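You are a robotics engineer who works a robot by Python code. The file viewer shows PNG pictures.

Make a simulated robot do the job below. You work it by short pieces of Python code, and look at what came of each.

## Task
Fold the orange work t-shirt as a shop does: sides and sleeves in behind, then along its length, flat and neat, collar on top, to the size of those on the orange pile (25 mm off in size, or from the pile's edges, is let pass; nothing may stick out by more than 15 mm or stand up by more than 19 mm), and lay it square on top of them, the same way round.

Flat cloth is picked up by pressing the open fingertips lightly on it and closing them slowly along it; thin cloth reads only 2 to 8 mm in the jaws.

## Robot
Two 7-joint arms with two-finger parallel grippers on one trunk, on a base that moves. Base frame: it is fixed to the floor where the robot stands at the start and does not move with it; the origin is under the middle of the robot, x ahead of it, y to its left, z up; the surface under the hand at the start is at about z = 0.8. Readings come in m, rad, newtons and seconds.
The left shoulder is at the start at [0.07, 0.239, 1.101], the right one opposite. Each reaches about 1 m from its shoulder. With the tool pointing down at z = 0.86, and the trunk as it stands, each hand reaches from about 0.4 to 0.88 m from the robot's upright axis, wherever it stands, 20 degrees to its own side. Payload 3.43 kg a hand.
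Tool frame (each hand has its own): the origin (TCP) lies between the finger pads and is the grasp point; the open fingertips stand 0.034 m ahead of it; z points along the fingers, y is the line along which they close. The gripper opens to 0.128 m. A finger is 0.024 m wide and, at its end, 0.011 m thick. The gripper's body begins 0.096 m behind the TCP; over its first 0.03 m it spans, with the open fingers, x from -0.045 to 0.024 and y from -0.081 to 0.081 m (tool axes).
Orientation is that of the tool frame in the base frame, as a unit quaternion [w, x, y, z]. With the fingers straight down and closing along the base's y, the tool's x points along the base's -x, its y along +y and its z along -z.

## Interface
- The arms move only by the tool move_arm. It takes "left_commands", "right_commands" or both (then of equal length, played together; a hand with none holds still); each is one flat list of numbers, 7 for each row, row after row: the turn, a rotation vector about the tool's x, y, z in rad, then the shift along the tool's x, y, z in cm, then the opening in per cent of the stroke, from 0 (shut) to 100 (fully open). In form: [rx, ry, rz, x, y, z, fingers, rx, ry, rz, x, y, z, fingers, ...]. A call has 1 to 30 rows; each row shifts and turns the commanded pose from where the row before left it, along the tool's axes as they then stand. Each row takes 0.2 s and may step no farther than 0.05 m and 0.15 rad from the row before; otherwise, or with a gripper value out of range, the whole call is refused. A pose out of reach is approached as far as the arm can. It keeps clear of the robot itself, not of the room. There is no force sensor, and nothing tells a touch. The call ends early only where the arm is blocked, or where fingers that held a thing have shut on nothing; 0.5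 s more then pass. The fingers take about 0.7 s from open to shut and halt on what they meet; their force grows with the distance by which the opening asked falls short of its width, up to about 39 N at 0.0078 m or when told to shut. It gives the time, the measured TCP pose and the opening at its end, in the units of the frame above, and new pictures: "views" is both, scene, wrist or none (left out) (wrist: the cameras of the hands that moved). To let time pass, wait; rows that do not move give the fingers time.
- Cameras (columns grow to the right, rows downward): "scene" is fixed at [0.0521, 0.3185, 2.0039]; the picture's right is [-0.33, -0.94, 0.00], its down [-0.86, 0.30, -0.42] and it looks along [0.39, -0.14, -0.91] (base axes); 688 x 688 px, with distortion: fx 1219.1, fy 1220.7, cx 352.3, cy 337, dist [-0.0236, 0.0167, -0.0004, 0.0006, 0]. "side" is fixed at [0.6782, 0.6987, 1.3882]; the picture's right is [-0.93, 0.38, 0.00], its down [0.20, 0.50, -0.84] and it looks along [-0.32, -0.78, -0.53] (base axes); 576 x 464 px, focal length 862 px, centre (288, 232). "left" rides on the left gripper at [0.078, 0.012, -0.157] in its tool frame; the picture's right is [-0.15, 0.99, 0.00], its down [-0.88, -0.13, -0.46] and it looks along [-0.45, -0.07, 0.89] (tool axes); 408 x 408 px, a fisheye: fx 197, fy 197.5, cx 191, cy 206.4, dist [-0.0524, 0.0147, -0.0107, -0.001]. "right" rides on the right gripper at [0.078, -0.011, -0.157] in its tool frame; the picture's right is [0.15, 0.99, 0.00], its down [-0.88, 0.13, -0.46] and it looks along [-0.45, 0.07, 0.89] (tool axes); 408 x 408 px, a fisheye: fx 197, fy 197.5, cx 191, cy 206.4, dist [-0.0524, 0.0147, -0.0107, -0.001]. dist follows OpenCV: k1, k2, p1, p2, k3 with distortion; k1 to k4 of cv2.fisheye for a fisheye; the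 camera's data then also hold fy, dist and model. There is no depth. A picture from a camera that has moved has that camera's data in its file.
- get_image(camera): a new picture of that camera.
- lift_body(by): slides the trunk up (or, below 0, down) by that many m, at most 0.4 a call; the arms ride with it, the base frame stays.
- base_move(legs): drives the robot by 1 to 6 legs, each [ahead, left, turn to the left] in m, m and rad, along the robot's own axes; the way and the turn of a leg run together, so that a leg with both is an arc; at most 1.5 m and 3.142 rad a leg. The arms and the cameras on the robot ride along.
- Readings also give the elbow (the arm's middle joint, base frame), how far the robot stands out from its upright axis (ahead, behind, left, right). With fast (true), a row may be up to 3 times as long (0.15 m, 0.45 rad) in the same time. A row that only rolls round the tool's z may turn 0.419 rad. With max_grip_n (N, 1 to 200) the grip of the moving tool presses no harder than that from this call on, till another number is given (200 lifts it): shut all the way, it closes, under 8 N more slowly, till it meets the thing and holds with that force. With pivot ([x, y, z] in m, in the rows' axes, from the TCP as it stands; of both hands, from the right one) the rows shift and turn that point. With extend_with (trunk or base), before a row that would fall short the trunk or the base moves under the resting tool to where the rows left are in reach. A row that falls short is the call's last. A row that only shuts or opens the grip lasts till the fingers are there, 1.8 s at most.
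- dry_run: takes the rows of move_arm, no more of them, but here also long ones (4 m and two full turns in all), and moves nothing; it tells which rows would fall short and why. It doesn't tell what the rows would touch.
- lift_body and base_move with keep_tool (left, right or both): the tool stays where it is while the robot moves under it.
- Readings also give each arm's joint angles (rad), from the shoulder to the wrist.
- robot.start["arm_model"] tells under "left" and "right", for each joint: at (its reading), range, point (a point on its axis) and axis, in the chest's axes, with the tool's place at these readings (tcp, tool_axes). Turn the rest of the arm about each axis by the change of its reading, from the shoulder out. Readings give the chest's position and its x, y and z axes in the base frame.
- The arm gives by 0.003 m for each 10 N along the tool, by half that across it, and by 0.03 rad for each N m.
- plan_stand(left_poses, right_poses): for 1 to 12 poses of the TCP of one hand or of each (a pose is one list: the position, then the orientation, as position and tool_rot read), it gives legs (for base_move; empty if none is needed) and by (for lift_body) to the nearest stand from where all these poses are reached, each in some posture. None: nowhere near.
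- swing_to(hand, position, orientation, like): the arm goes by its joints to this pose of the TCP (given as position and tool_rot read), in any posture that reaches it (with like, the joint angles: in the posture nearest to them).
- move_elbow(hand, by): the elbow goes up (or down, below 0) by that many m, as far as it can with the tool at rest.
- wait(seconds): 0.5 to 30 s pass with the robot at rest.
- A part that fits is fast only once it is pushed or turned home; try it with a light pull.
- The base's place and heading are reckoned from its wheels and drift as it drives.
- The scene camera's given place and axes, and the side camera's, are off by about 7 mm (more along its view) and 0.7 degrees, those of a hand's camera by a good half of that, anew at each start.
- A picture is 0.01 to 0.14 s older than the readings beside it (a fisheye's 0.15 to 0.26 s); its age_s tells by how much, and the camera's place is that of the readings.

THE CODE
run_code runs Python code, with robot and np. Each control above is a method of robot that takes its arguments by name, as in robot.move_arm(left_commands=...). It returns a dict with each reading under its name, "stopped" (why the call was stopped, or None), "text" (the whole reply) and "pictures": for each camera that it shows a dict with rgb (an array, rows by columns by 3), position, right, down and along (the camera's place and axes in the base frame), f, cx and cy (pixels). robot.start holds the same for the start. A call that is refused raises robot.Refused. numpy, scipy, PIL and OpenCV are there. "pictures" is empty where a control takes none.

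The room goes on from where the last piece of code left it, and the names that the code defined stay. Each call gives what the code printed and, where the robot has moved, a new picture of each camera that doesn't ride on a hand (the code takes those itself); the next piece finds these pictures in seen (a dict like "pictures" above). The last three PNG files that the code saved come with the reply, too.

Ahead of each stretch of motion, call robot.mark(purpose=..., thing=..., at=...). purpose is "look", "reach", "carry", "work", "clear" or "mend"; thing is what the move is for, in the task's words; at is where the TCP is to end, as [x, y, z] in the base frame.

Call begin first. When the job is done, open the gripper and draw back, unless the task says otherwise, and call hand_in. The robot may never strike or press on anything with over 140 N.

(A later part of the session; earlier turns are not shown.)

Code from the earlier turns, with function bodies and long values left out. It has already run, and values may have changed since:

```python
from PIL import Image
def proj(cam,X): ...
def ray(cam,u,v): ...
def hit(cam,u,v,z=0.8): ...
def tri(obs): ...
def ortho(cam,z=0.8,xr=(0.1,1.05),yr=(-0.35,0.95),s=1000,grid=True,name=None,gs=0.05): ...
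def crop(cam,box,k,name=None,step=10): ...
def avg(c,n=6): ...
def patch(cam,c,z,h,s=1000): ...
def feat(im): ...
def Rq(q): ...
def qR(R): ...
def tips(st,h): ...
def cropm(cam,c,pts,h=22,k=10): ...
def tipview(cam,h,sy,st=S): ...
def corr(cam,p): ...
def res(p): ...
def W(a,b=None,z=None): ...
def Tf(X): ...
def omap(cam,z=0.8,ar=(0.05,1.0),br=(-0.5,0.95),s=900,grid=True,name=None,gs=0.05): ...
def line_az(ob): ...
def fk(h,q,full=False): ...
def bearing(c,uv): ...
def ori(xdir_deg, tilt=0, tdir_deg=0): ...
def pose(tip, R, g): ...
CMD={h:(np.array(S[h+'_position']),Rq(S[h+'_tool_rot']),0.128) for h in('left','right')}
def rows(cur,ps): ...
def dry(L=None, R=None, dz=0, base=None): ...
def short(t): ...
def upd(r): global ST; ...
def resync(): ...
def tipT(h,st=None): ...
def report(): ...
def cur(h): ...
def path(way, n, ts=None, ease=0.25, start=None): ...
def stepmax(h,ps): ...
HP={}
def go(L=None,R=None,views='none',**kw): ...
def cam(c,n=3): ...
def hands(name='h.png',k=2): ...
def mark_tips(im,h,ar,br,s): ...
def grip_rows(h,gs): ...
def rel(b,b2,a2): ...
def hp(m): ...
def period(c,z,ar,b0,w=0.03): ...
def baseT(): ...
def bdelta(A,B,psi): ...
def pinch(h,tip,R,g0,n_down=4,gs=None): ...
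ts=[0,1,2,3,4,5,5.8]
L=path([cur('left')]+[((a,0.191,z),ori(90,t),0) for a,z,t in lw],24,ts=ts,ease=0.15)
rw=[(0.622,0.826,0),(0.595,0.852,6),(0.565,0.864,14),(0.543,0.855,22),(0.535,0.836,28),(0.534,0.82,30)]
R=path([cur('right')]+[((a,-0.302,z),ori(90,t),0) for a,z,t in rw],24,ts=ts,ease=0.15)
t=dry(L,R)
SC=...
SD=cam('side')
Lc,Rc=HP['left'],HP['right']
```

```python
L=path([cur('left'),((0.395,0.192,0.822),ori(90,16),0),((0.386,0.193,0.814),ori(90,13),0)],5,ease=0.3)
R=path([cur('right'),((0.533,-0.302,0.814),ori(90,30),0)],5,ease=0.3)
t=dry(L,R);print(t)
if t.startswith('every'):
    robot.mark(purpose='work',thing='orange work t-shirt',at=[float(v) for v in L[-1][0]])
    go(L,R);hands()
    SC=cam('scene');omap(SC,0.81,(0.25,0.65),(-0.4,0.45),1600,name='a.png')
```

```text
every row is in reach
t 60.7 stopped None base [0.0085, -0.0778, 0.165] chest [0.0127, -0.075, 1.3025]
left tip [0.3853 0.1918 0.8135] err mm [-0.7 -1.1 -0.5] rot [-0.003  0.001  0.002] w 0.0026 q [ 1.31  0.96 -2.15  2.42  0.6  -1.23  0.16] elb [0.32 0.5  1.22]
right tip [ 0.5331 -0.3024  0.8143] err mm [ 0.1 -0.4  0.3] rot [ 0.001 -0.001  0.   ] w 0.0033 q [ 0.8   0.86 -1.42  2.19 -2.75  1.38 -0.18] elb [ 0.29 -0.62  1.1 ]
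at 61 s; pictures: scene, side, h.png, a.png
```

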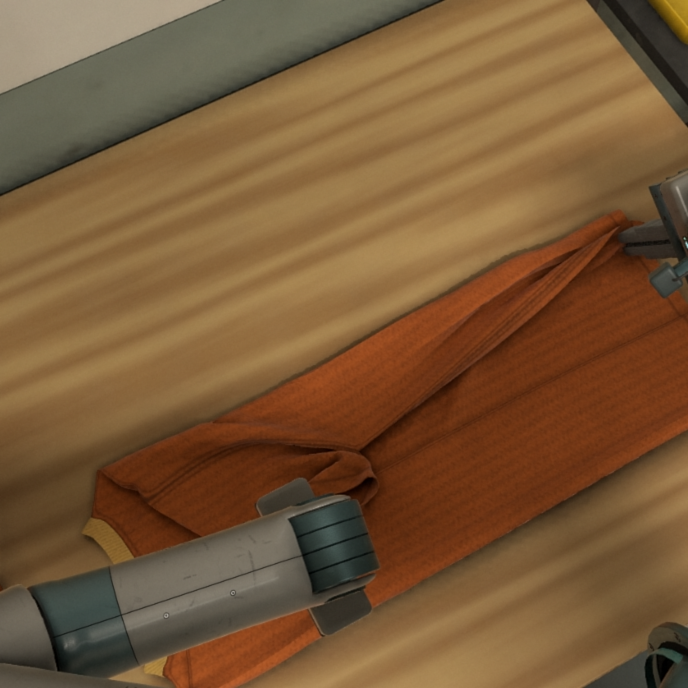

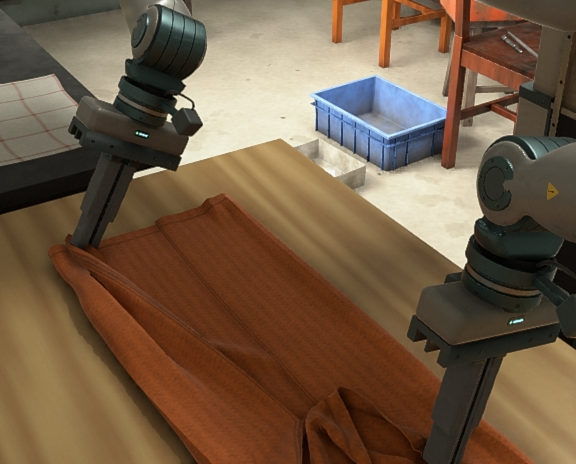

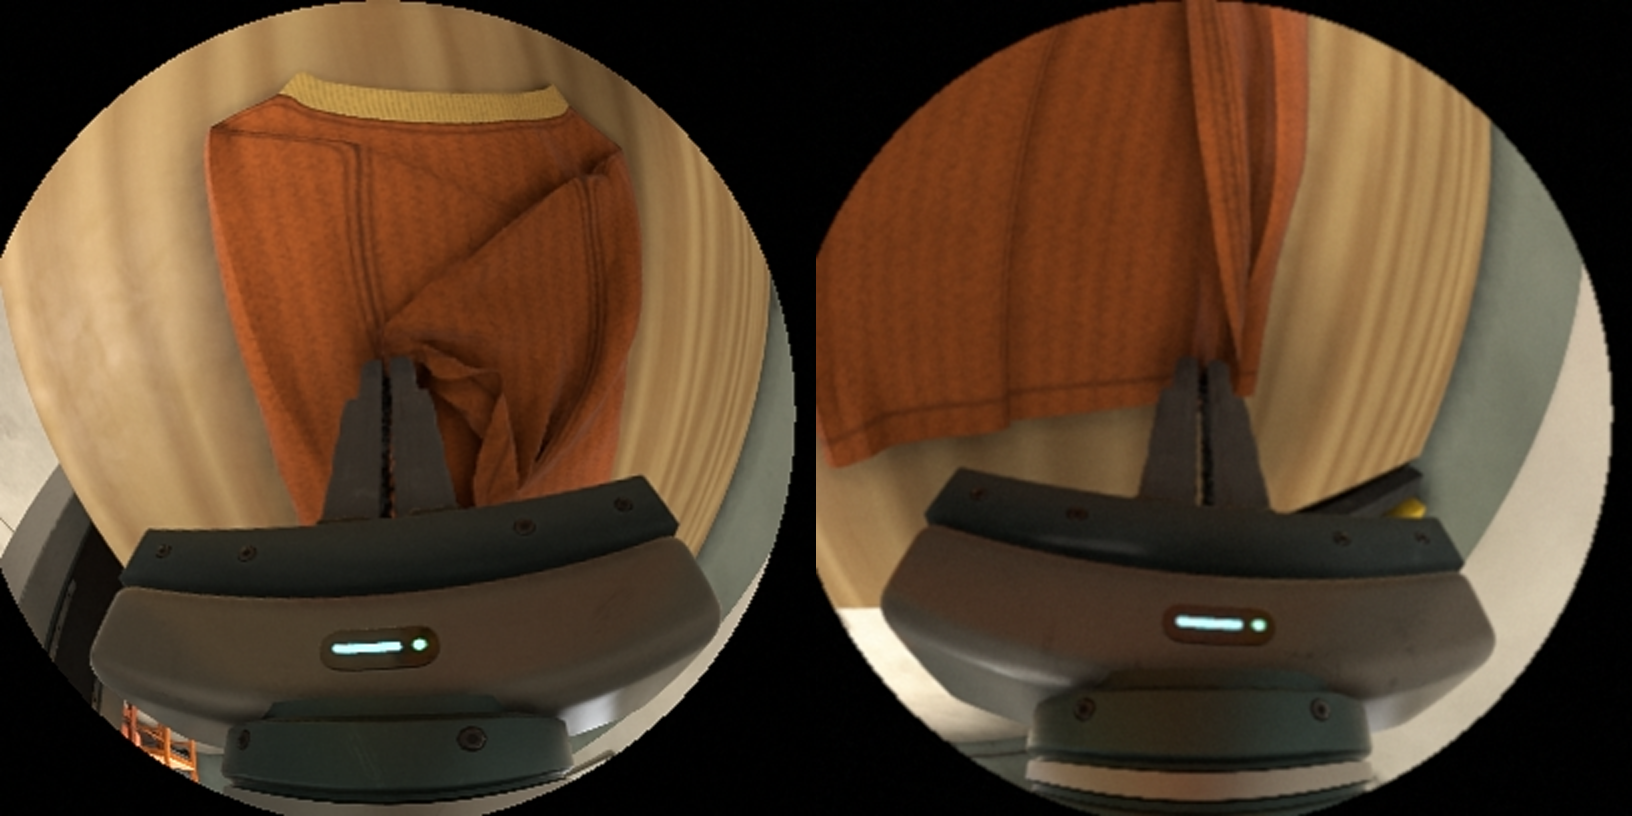

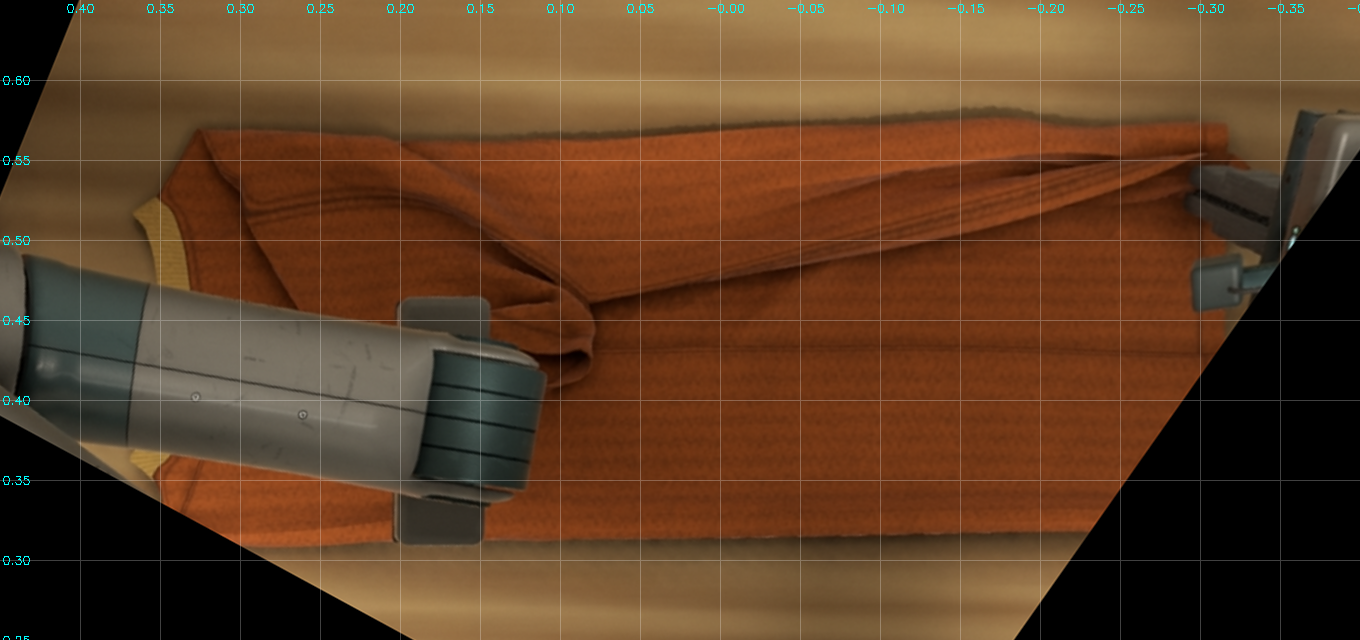

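```python
SD=cam('side')
Image.fromarray(np.hstack([crop(SC,(290,410,410,530),7),crop(SD,(280,344,400,464),7)])).save('a.png')
crop(HP['left'],(170,130,320,265),7,'b.png')
```

```text
at 61 s; pictures: a.png, b.png
```

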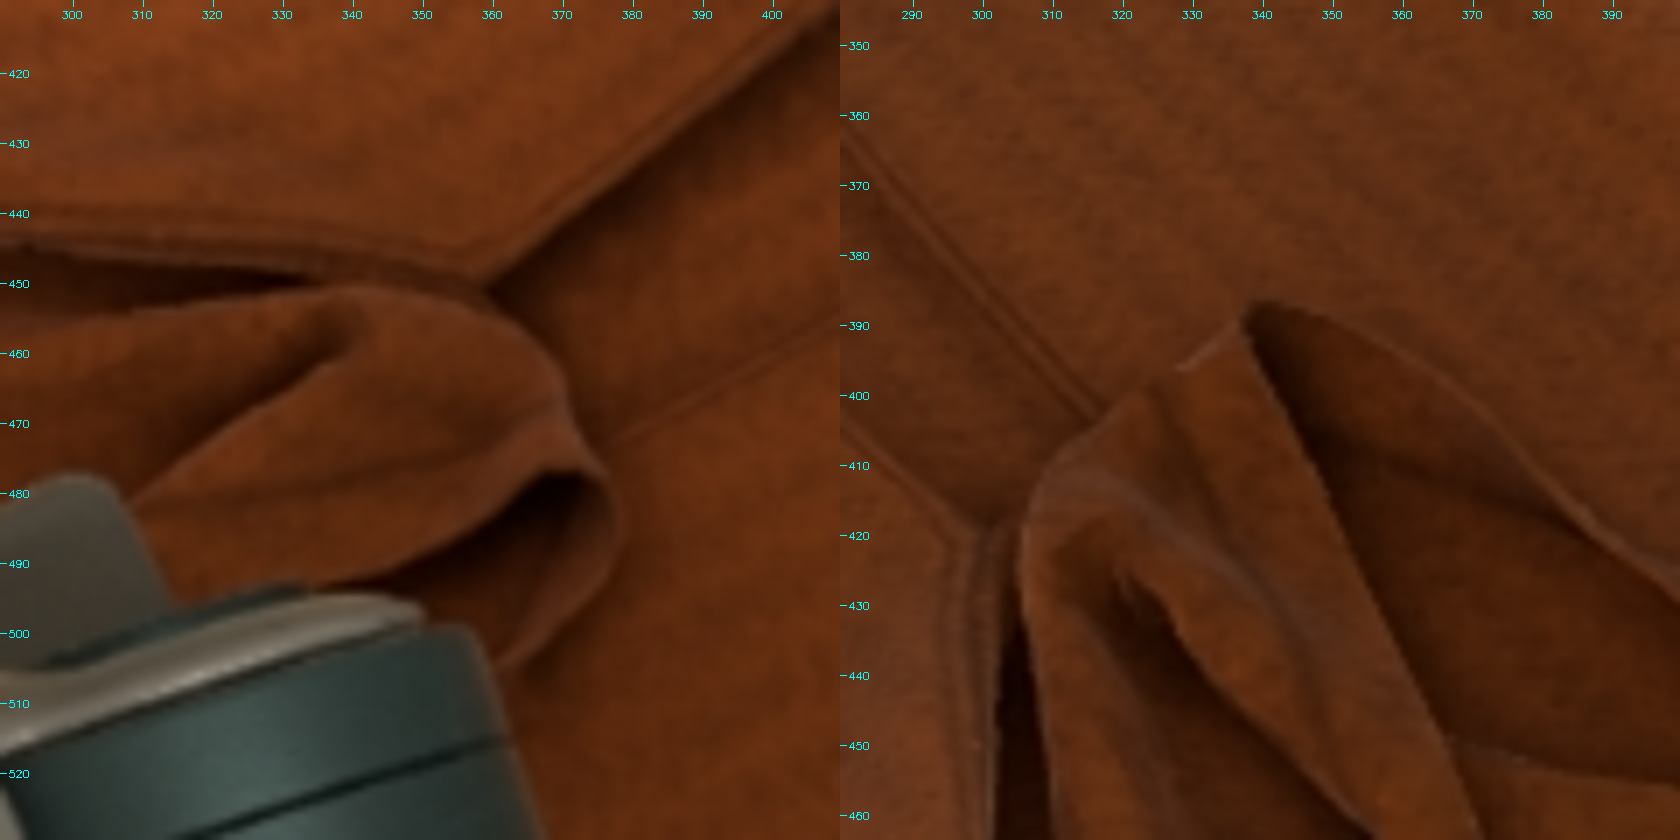

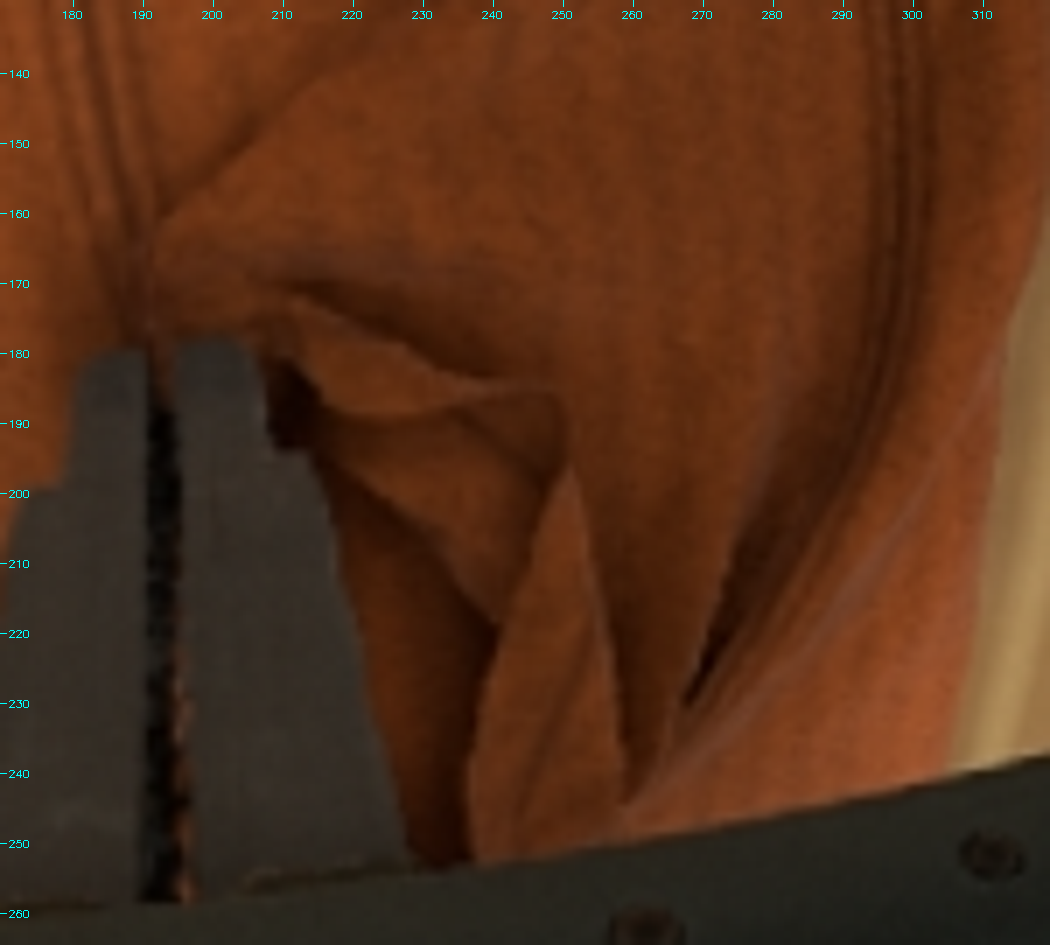

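```python
for nm,ob in[('corner',[(SC,372,477),(SD,338,389)]),('seam mid',[(SC,370,467),(SD,324,399)]),('seam root',[(SC,357,453),(SD,308,413)]),('armpit',[(SC,359,450),(SD,301,419)]),('pleat root',[(SC,340,459),(SD,319,425)]),('back cuff',[(SC,373,494),(SD,366,398)])]:
    X,e=tri(ob);print(nm,np.round(Tf(X),3),e)
def hold(h,n): return [CMD[h]]*n
Rg=ori(90,25,90)
R=path([cur('right'),((0.528,-0.302,0.819),ori(90,27),0.014),((0.522,-0.302,0.832),ori(90,22),0.026),((0.505,-0.30,0.865),ori(90,12),0.03),((0.48,-0.2,0.90),ori(90,8,60),0.045),((0.435,0.03,0.90),ori(90,22,90),0.055),((0.428,0.072,0.872),Rg,0.055)],24,ts=[0,2,3.5,5.5,10,18,22],ease=0.1)
print(stepmax('right',R),dry(None,R+[pose((0.428,0.09,0.83),Rg,0.05),pose((0.55,0.08,0.92),Rg,0.0),pose((0.46,0.065,0.815),Rg,0.0)]))
```

```text
corner [0.423 0.088 0.834] [array([ 0.1, -0.3]), array([0.3, 0.1])]
seam mid [0.436 0.083 0.824] [array([-0. ,  0.1]), array([-0.1, -0. ])]
seam root [0.456 0.086 0.819] [array([-0.1,  0.2]), array([-0.2, -0.1])]
armpit [0.461 0.081 0.81 ] [array([-0.1,  0.3]), array([-0.3, -0.2])]
pleat root [0.458 0.106 0.822] [array([-0.4,  0.9]), array([-1. , -0.5])]
back cuff [0.405 0.099 0.826] [array([-2.4,  5.3]), array([-5.5, -2.9])]
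(np.float64(0.087), np.float64(3.3)) every row is in reach
at 61 s; pictures: scene, side
```

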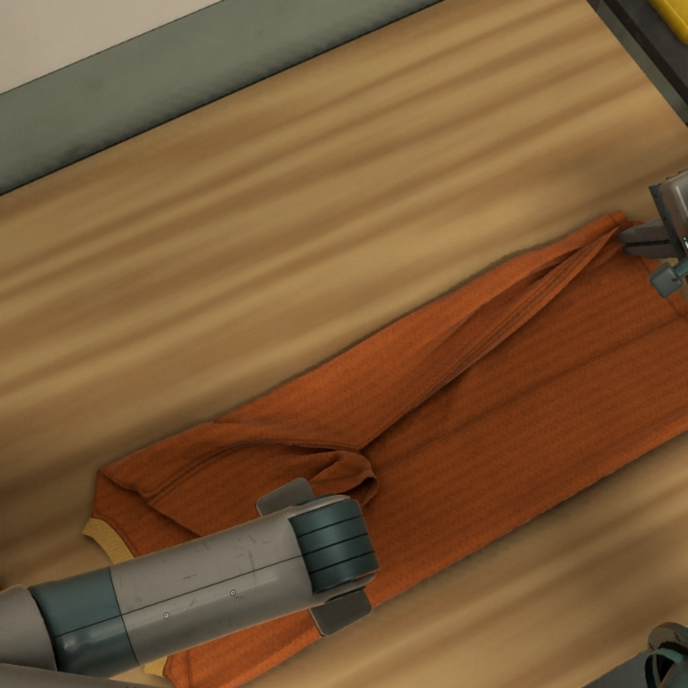

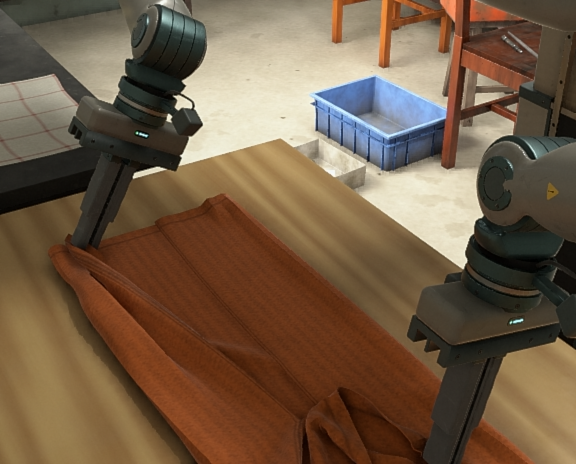

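```python
R=path([cur('right'),((0.528,-0.302,0.819),ori(90,27),0.014),((0.522,-0.302,0.832),ori(90,22),0.026),((0.505,-0.30,0.865),ori(90,12),0.03),((0.48,-0.2,0.895),ori(90,8,60),0.045),((0.432,0.02,0.89),ori(90,22,90),0.05),((0.425,0.066,0.866),Rg,0.05)],24,ts=[0,2,3.5,5.5,10,18,22],ease=0.1)
robot.mark(purpose='mend',thing='sleeve of the orange work t-shirt',at=[float(v) for v in R[-1][0]])
go(None,R);hands()
SC=cam('scene');SD=cam('side');crop(SD,(30,180,250,400),4,'a.png')
```

```text
t 66.5 stopped None base [0.0085, -0.0778, 0.165] chest [0.0129, -0.0734, 1.3029]
left tip [0.3853 0.193  0.8136] err mm [-0.7  0.1 -0.4] rot [-0.003  0.001  0.002] w 0.0026 q [ 1.31  0.97 -2.15  2.42  0.6  -1.23  0.16] elb [0.32 0.5  1.22]
right tip [0.425  0.0663 0.8659] err mm [-0.1  0.4 -0.1] rot [-0.002 -0.002  0.   ] w 0.0511 q [ 0.88  0.22 -1.34  1.97 -2.2   1.42  0.01] elb [ 0.4  -0.38  1.04]
at 67 s; pictures: scene, side, h.png, a.png
```

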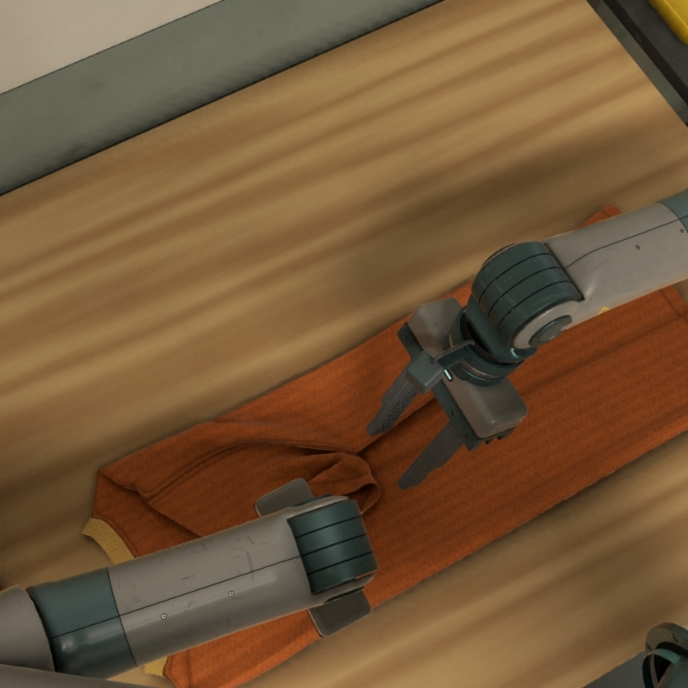

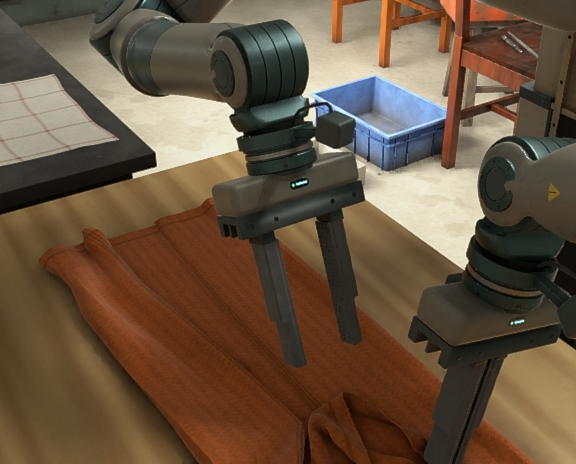

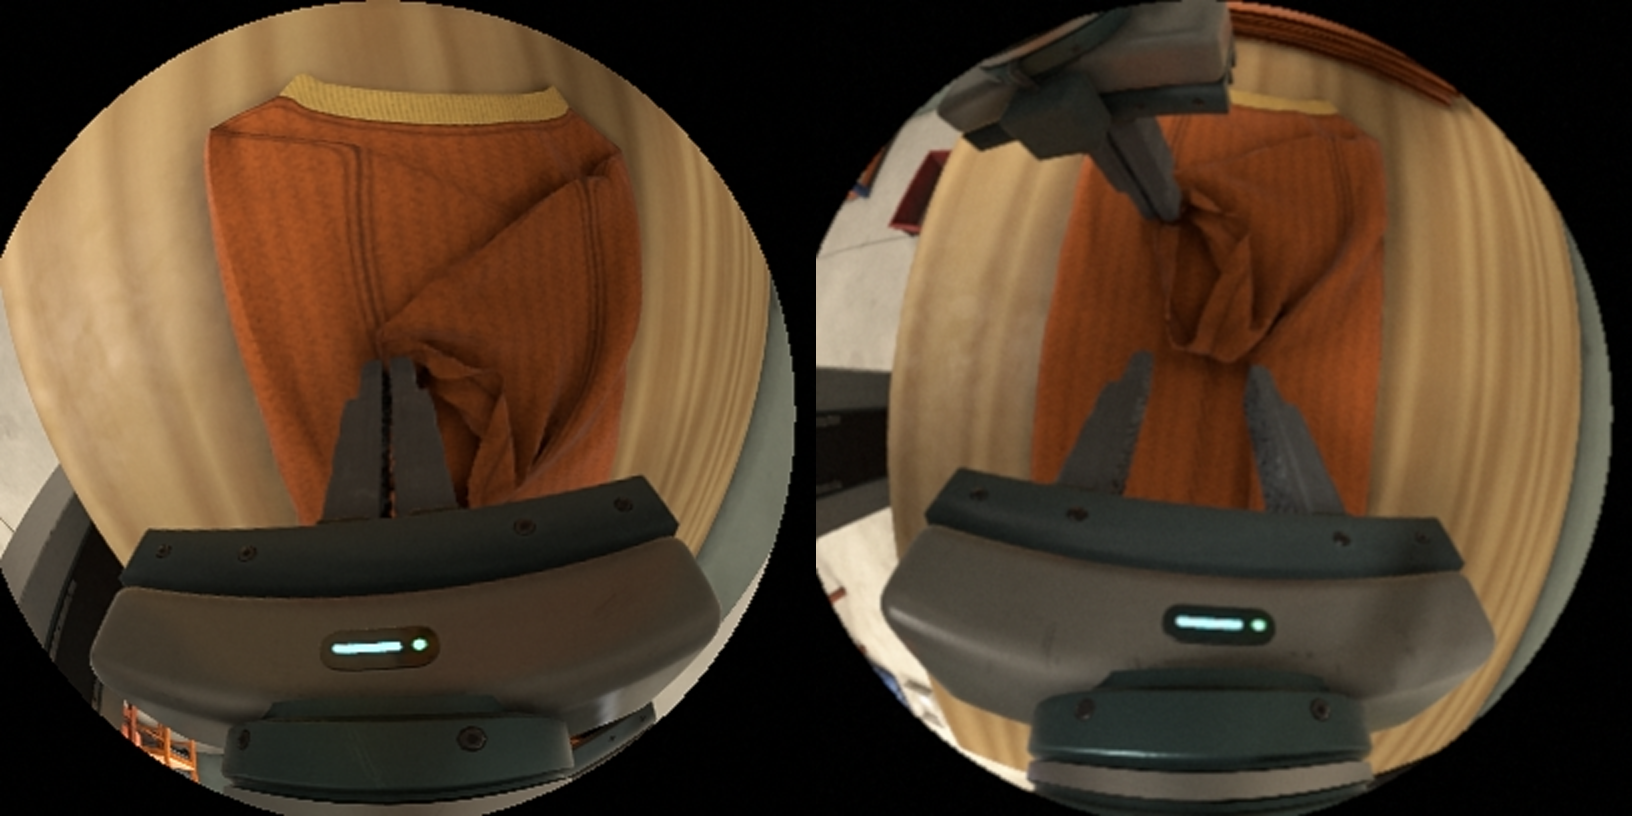

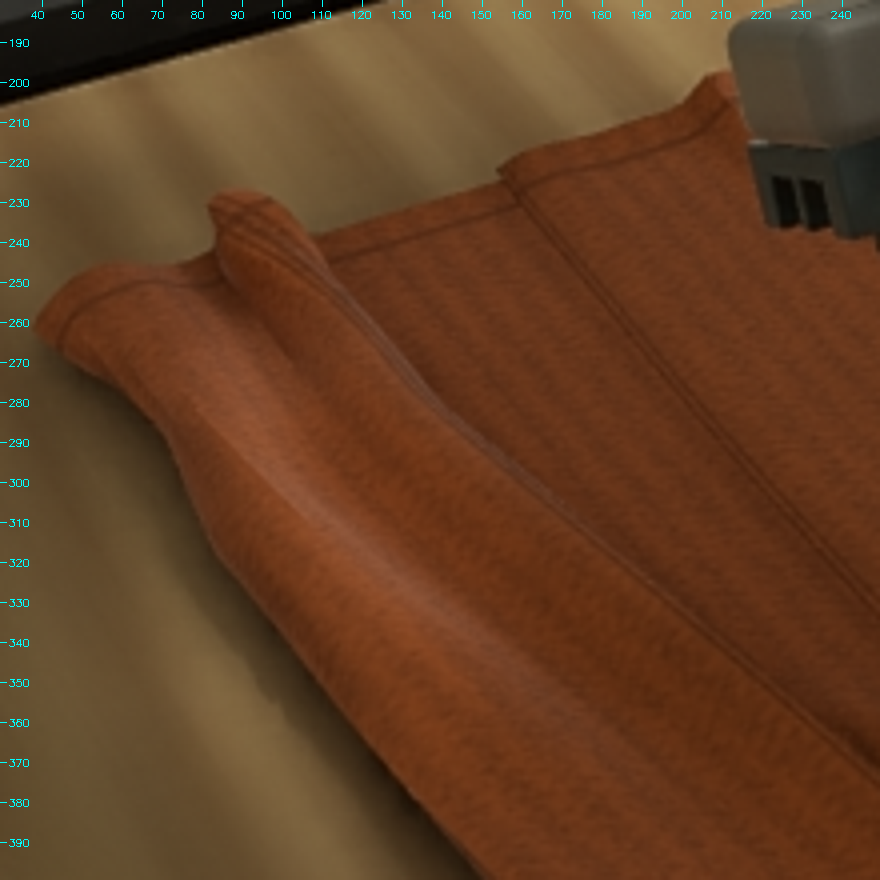

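```python
Rc=cam('right',6)
im=crop(Rc,(150,70,270,200),8);im=np.clip(im*1.8,0,255).astype(np.uint8)
m=omap(Rc,0.818,(0.33,0.6),(0.02,0.28),3800,gs=0.02);m=np.clip(m*1.6,0,255).astype(np.uint8)
n=min(len(im),len(m));Image.fromarray(np.hstack([im[:n],m[:n]])).save('a.png')
Image.fromarray(np.clip(np.hstack([crop(SC,(290,410,410,530),7),crop(SD,(280,344,400,464),7)])*1.6,0,255).astype(np.uint8)).save('b.png')
```

```text
at 67 s; pictures: a.png, b.png
```

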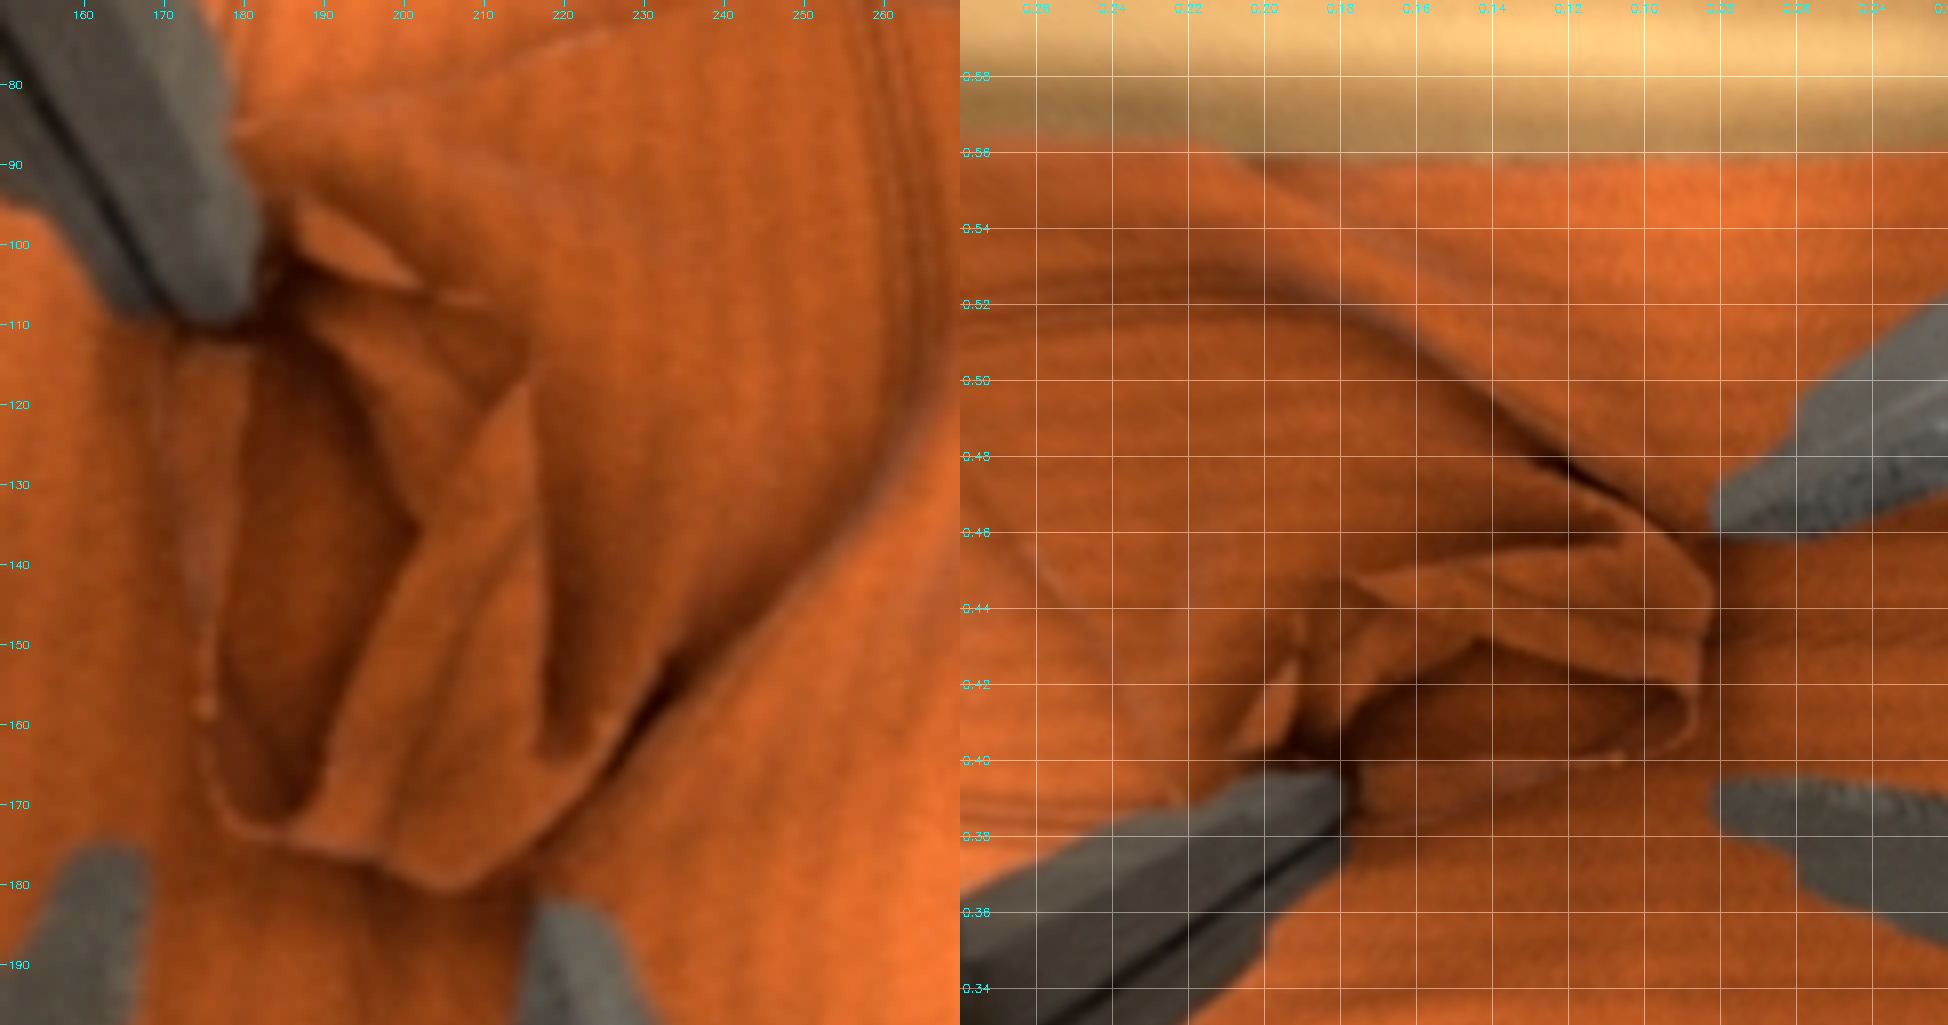

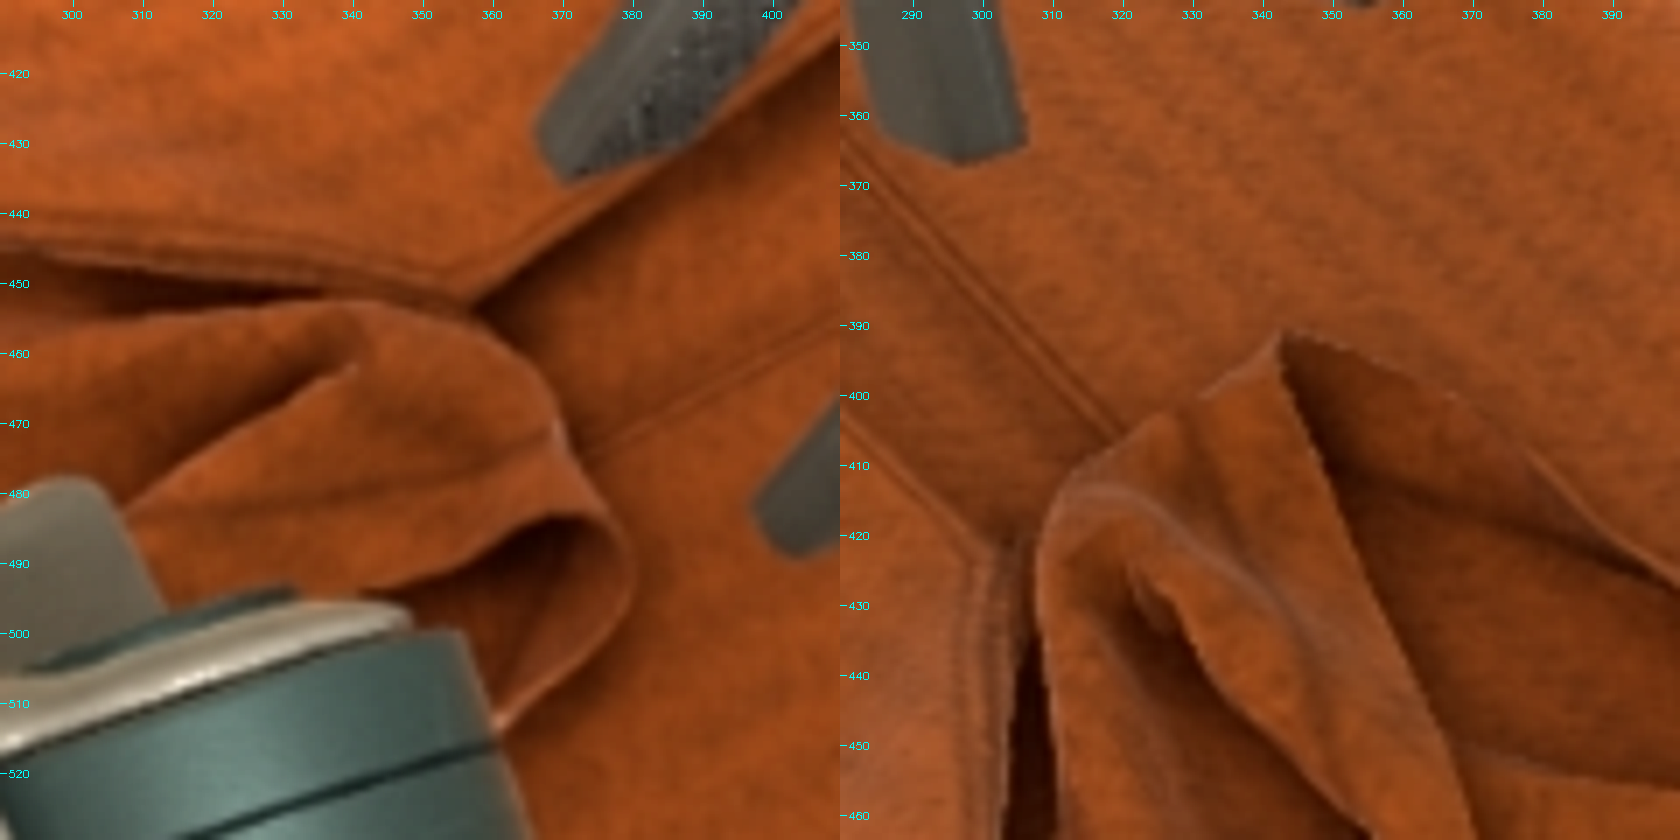

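```python
L=path([cur('left'),((0.382,0.193,0.818),ori(90,12),0.014),((0.377,0.195,0.83),ori(90,8),0.028),((0.374,0.205,0.866),ori(90,2),0.04)],7,ts=[0,2,3.5,6.5],ease=0.1)
t=dry(L,None);print(t)
if t.startswith('every'):
    robot.mark(purpose='mend',thing='sleeve of the orange work t-shirt',at=[float(v) for v in L[-1][0]])
    go(L,None);hands()
    SC=cam('scene');SD=cam('side')
    def br(im,k=1.6): return np.clip(im*k,0,255).astype(np.uint8)
    Image.fromarray(br(np.hstack([crop(HP['right'],(140,60,270,200),6),crop(HP['left'],(160,125,290,265),6)]))).save('a.png')
```

```text
every row is in reach
t 68.9 stopped None base [0.0085, -0.0778, 0.165] chest [0.0129, -0.0734, 1.3023]
left tip [0.3737 0.2052 0.8656] err mm [-0.3  0.2 -0.4] rot [-0.002 -0.     0.003] w 0.0407 q [ 1.52  1.01 -2.14  2.43  1.03 -1.2  -0.04] elb [0.32 0.51 1.27]
right tip [0.425  0.0655 0.866 ] err mm [-0.  -0.5 -0. ] rot [-0.002 -0.002  0.   ] w 0.0511 q [ 0.88  0.22 -1.34  1.98 -2.2   1.42  0.01] elb [ 0.4  -0.38  1.04]
at 69 s; pictures: scene, side, h.png, a.png
```

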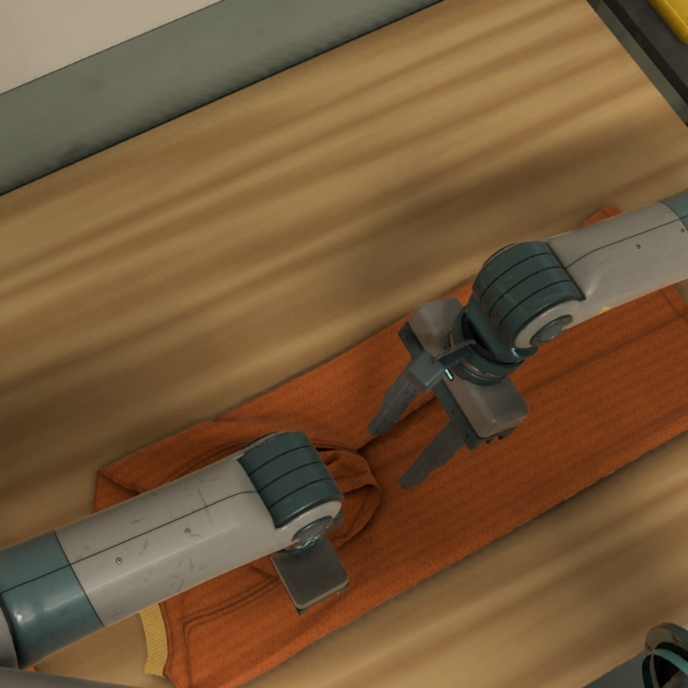

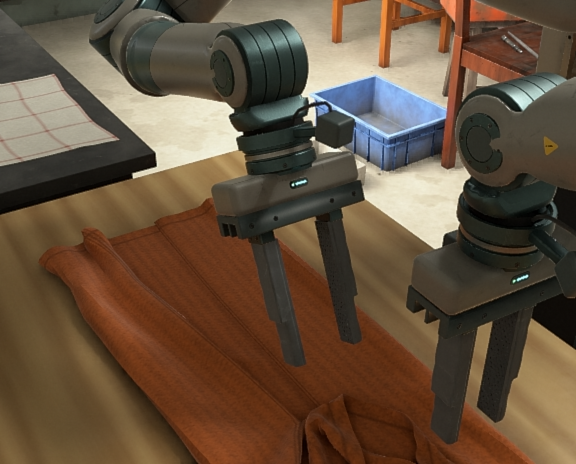

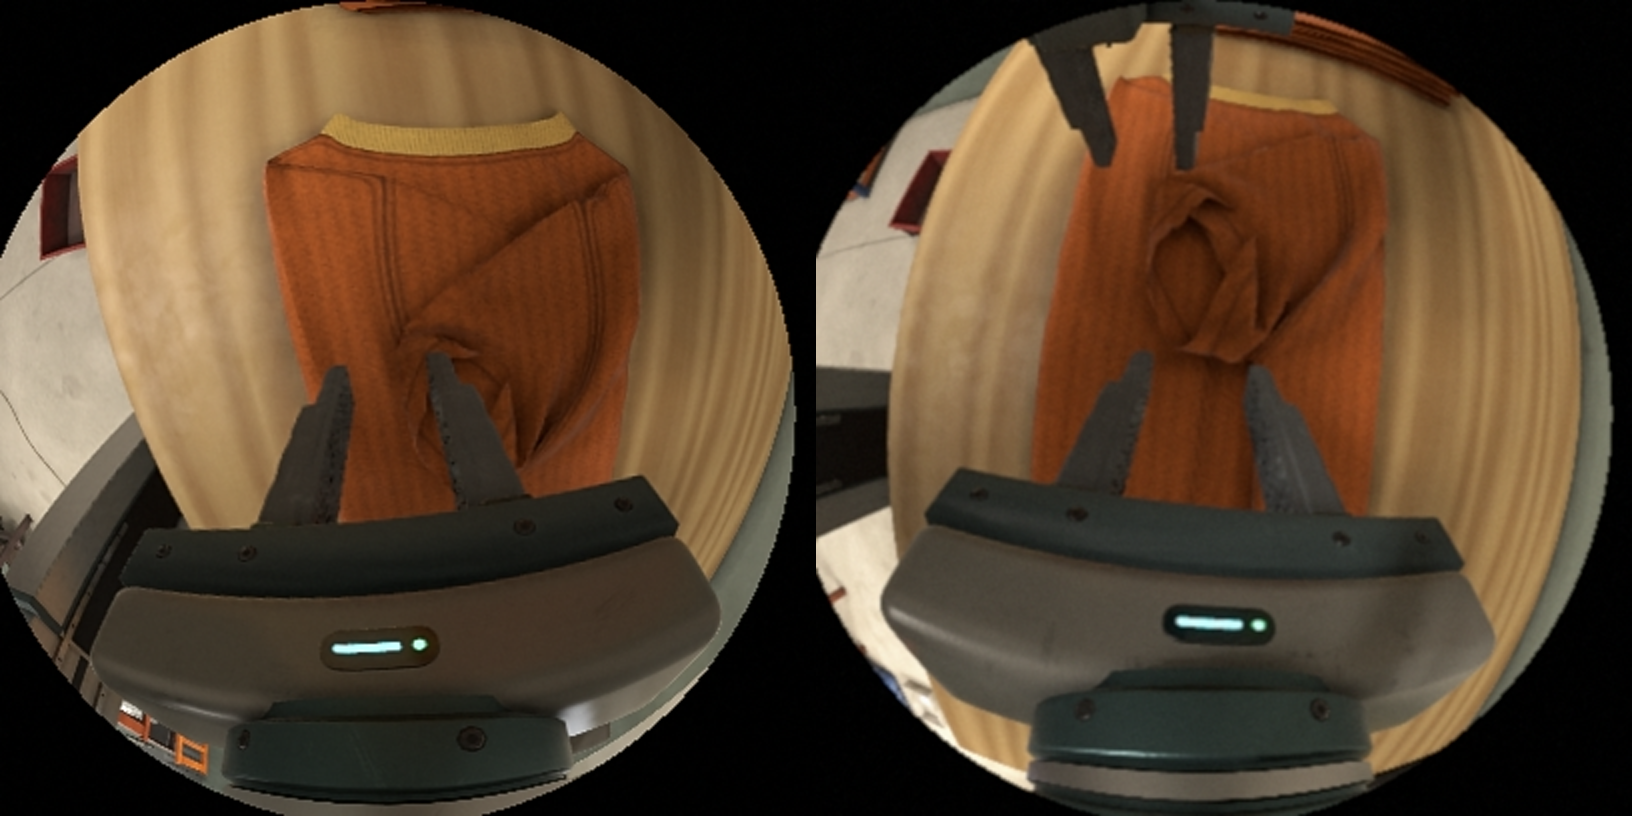

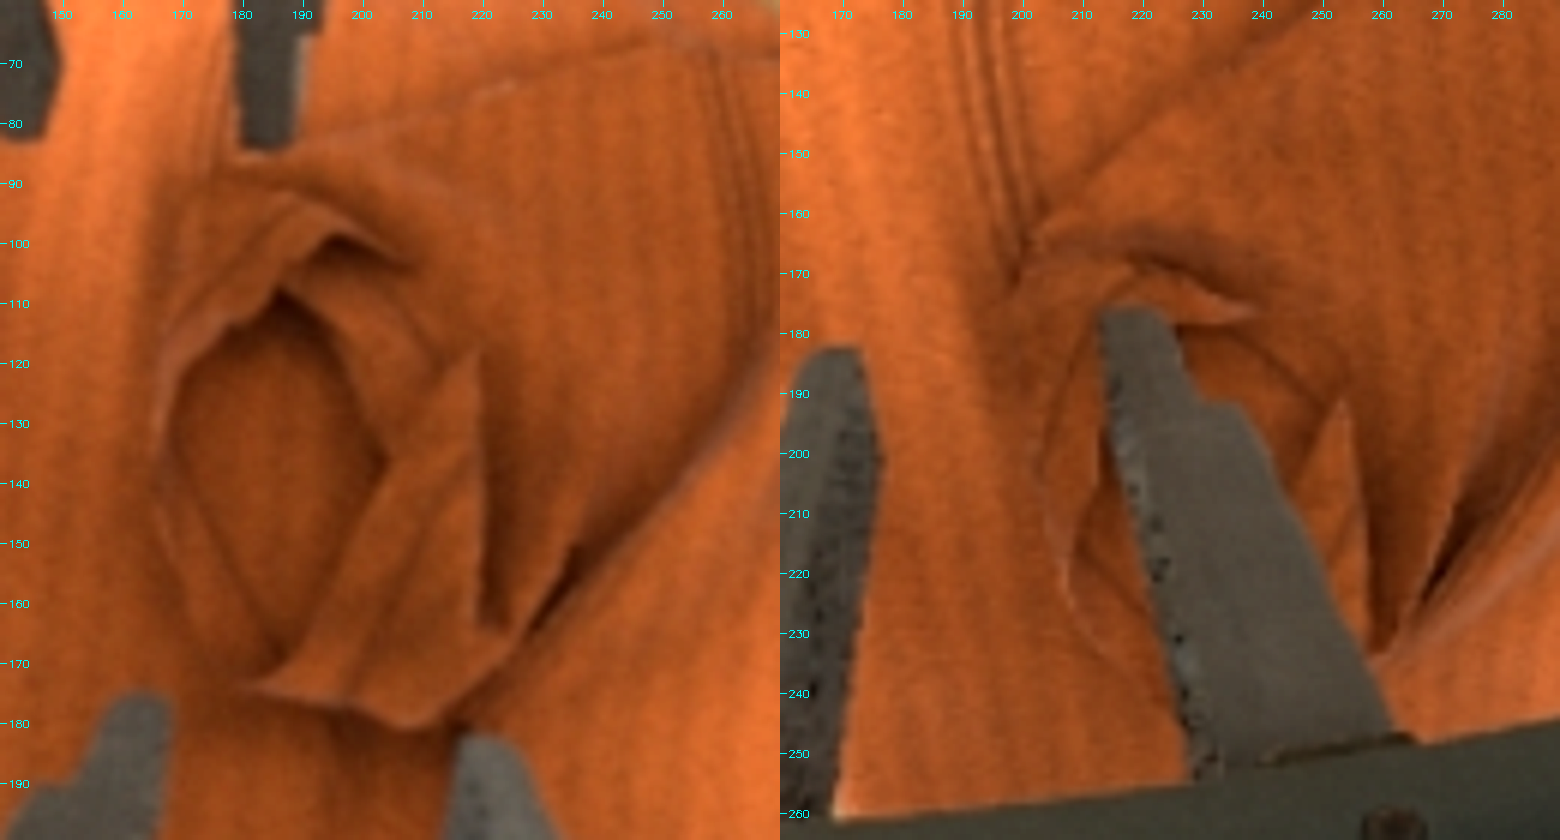

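```python
Lc,Rc=cam('left',6),cam('right',6)
for nm,ob in[('tip',[(Rc,208,104),(Lc,239,177)]),('arch',[(Rc,190,91.5),(Lc,220,169)]),('fold top',[(Rc,179,86),(Lc,203,162)]),('spike',[(Rc,218.5,118),(Lc,253.5,191)]),('armhole notch',[(Rc,227,163),(Lc,264,231)]),('low corner',[(Rc,181,174),(SD,344,394)]),('low corner s',[(Rc,181,174),(SC,378,487)]),('shoulder pt',[(Rc,258,68),(Lc,291,101)])]:
    X,e=tri(ob);print(nm,np.round(Tf(X),3),e)
a=omap(Rc,0.82,(0.33,0.55),(0.04,0.26),3800,gs=0.02);b=omap(Lc,0.82,(0.33,0.55),(0.04,0.26),3800,gs=0.02)
Image.fromarray(br(np.hstack([a,b]))).save('a.png')
Image.fromarray(br(np.hstack([crop(SC,(290,430,410,550),7),crop(SD,(300,344,420,464),7)]))).save('b.png')
H3=dict(left=Lc,right=Rc)
```

```text
tip [0.434 0.195 0.819] [array([-0.5,  0. ]), array([ 0.6, -0.1])]
arch [0.407 0.21  0.823] [array([ 0.7, -0. ]), array([-0.7,  0.2])]
fold top [0.389 0.221 0.819] [array([-0.1,  0. ]), array([ 0.1, -0. ])]
spike [0.452 0.173 0.822] [array([ 0.2, -0. ]), array([-0.2,  0. ])]
armhole notch [0.468 0.108 0.828] [array([ 0.1, -0. ]), array([-0.,  0.])]
low corner [0.412 0.085 0.82 ] [array([0.8, 0.7]), array([ 1.5, -0.1])]
low corner s [0.412 0.086 0.827] [array([ 0.8, -0.5]), array([1.1, 0.4])]
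shoulder pt [0.514 0.294 0.822] [array([ 0.7, -0.1]), array([-0.9,  0.1])]
at 69 s; pictures: a.png, b.png
```

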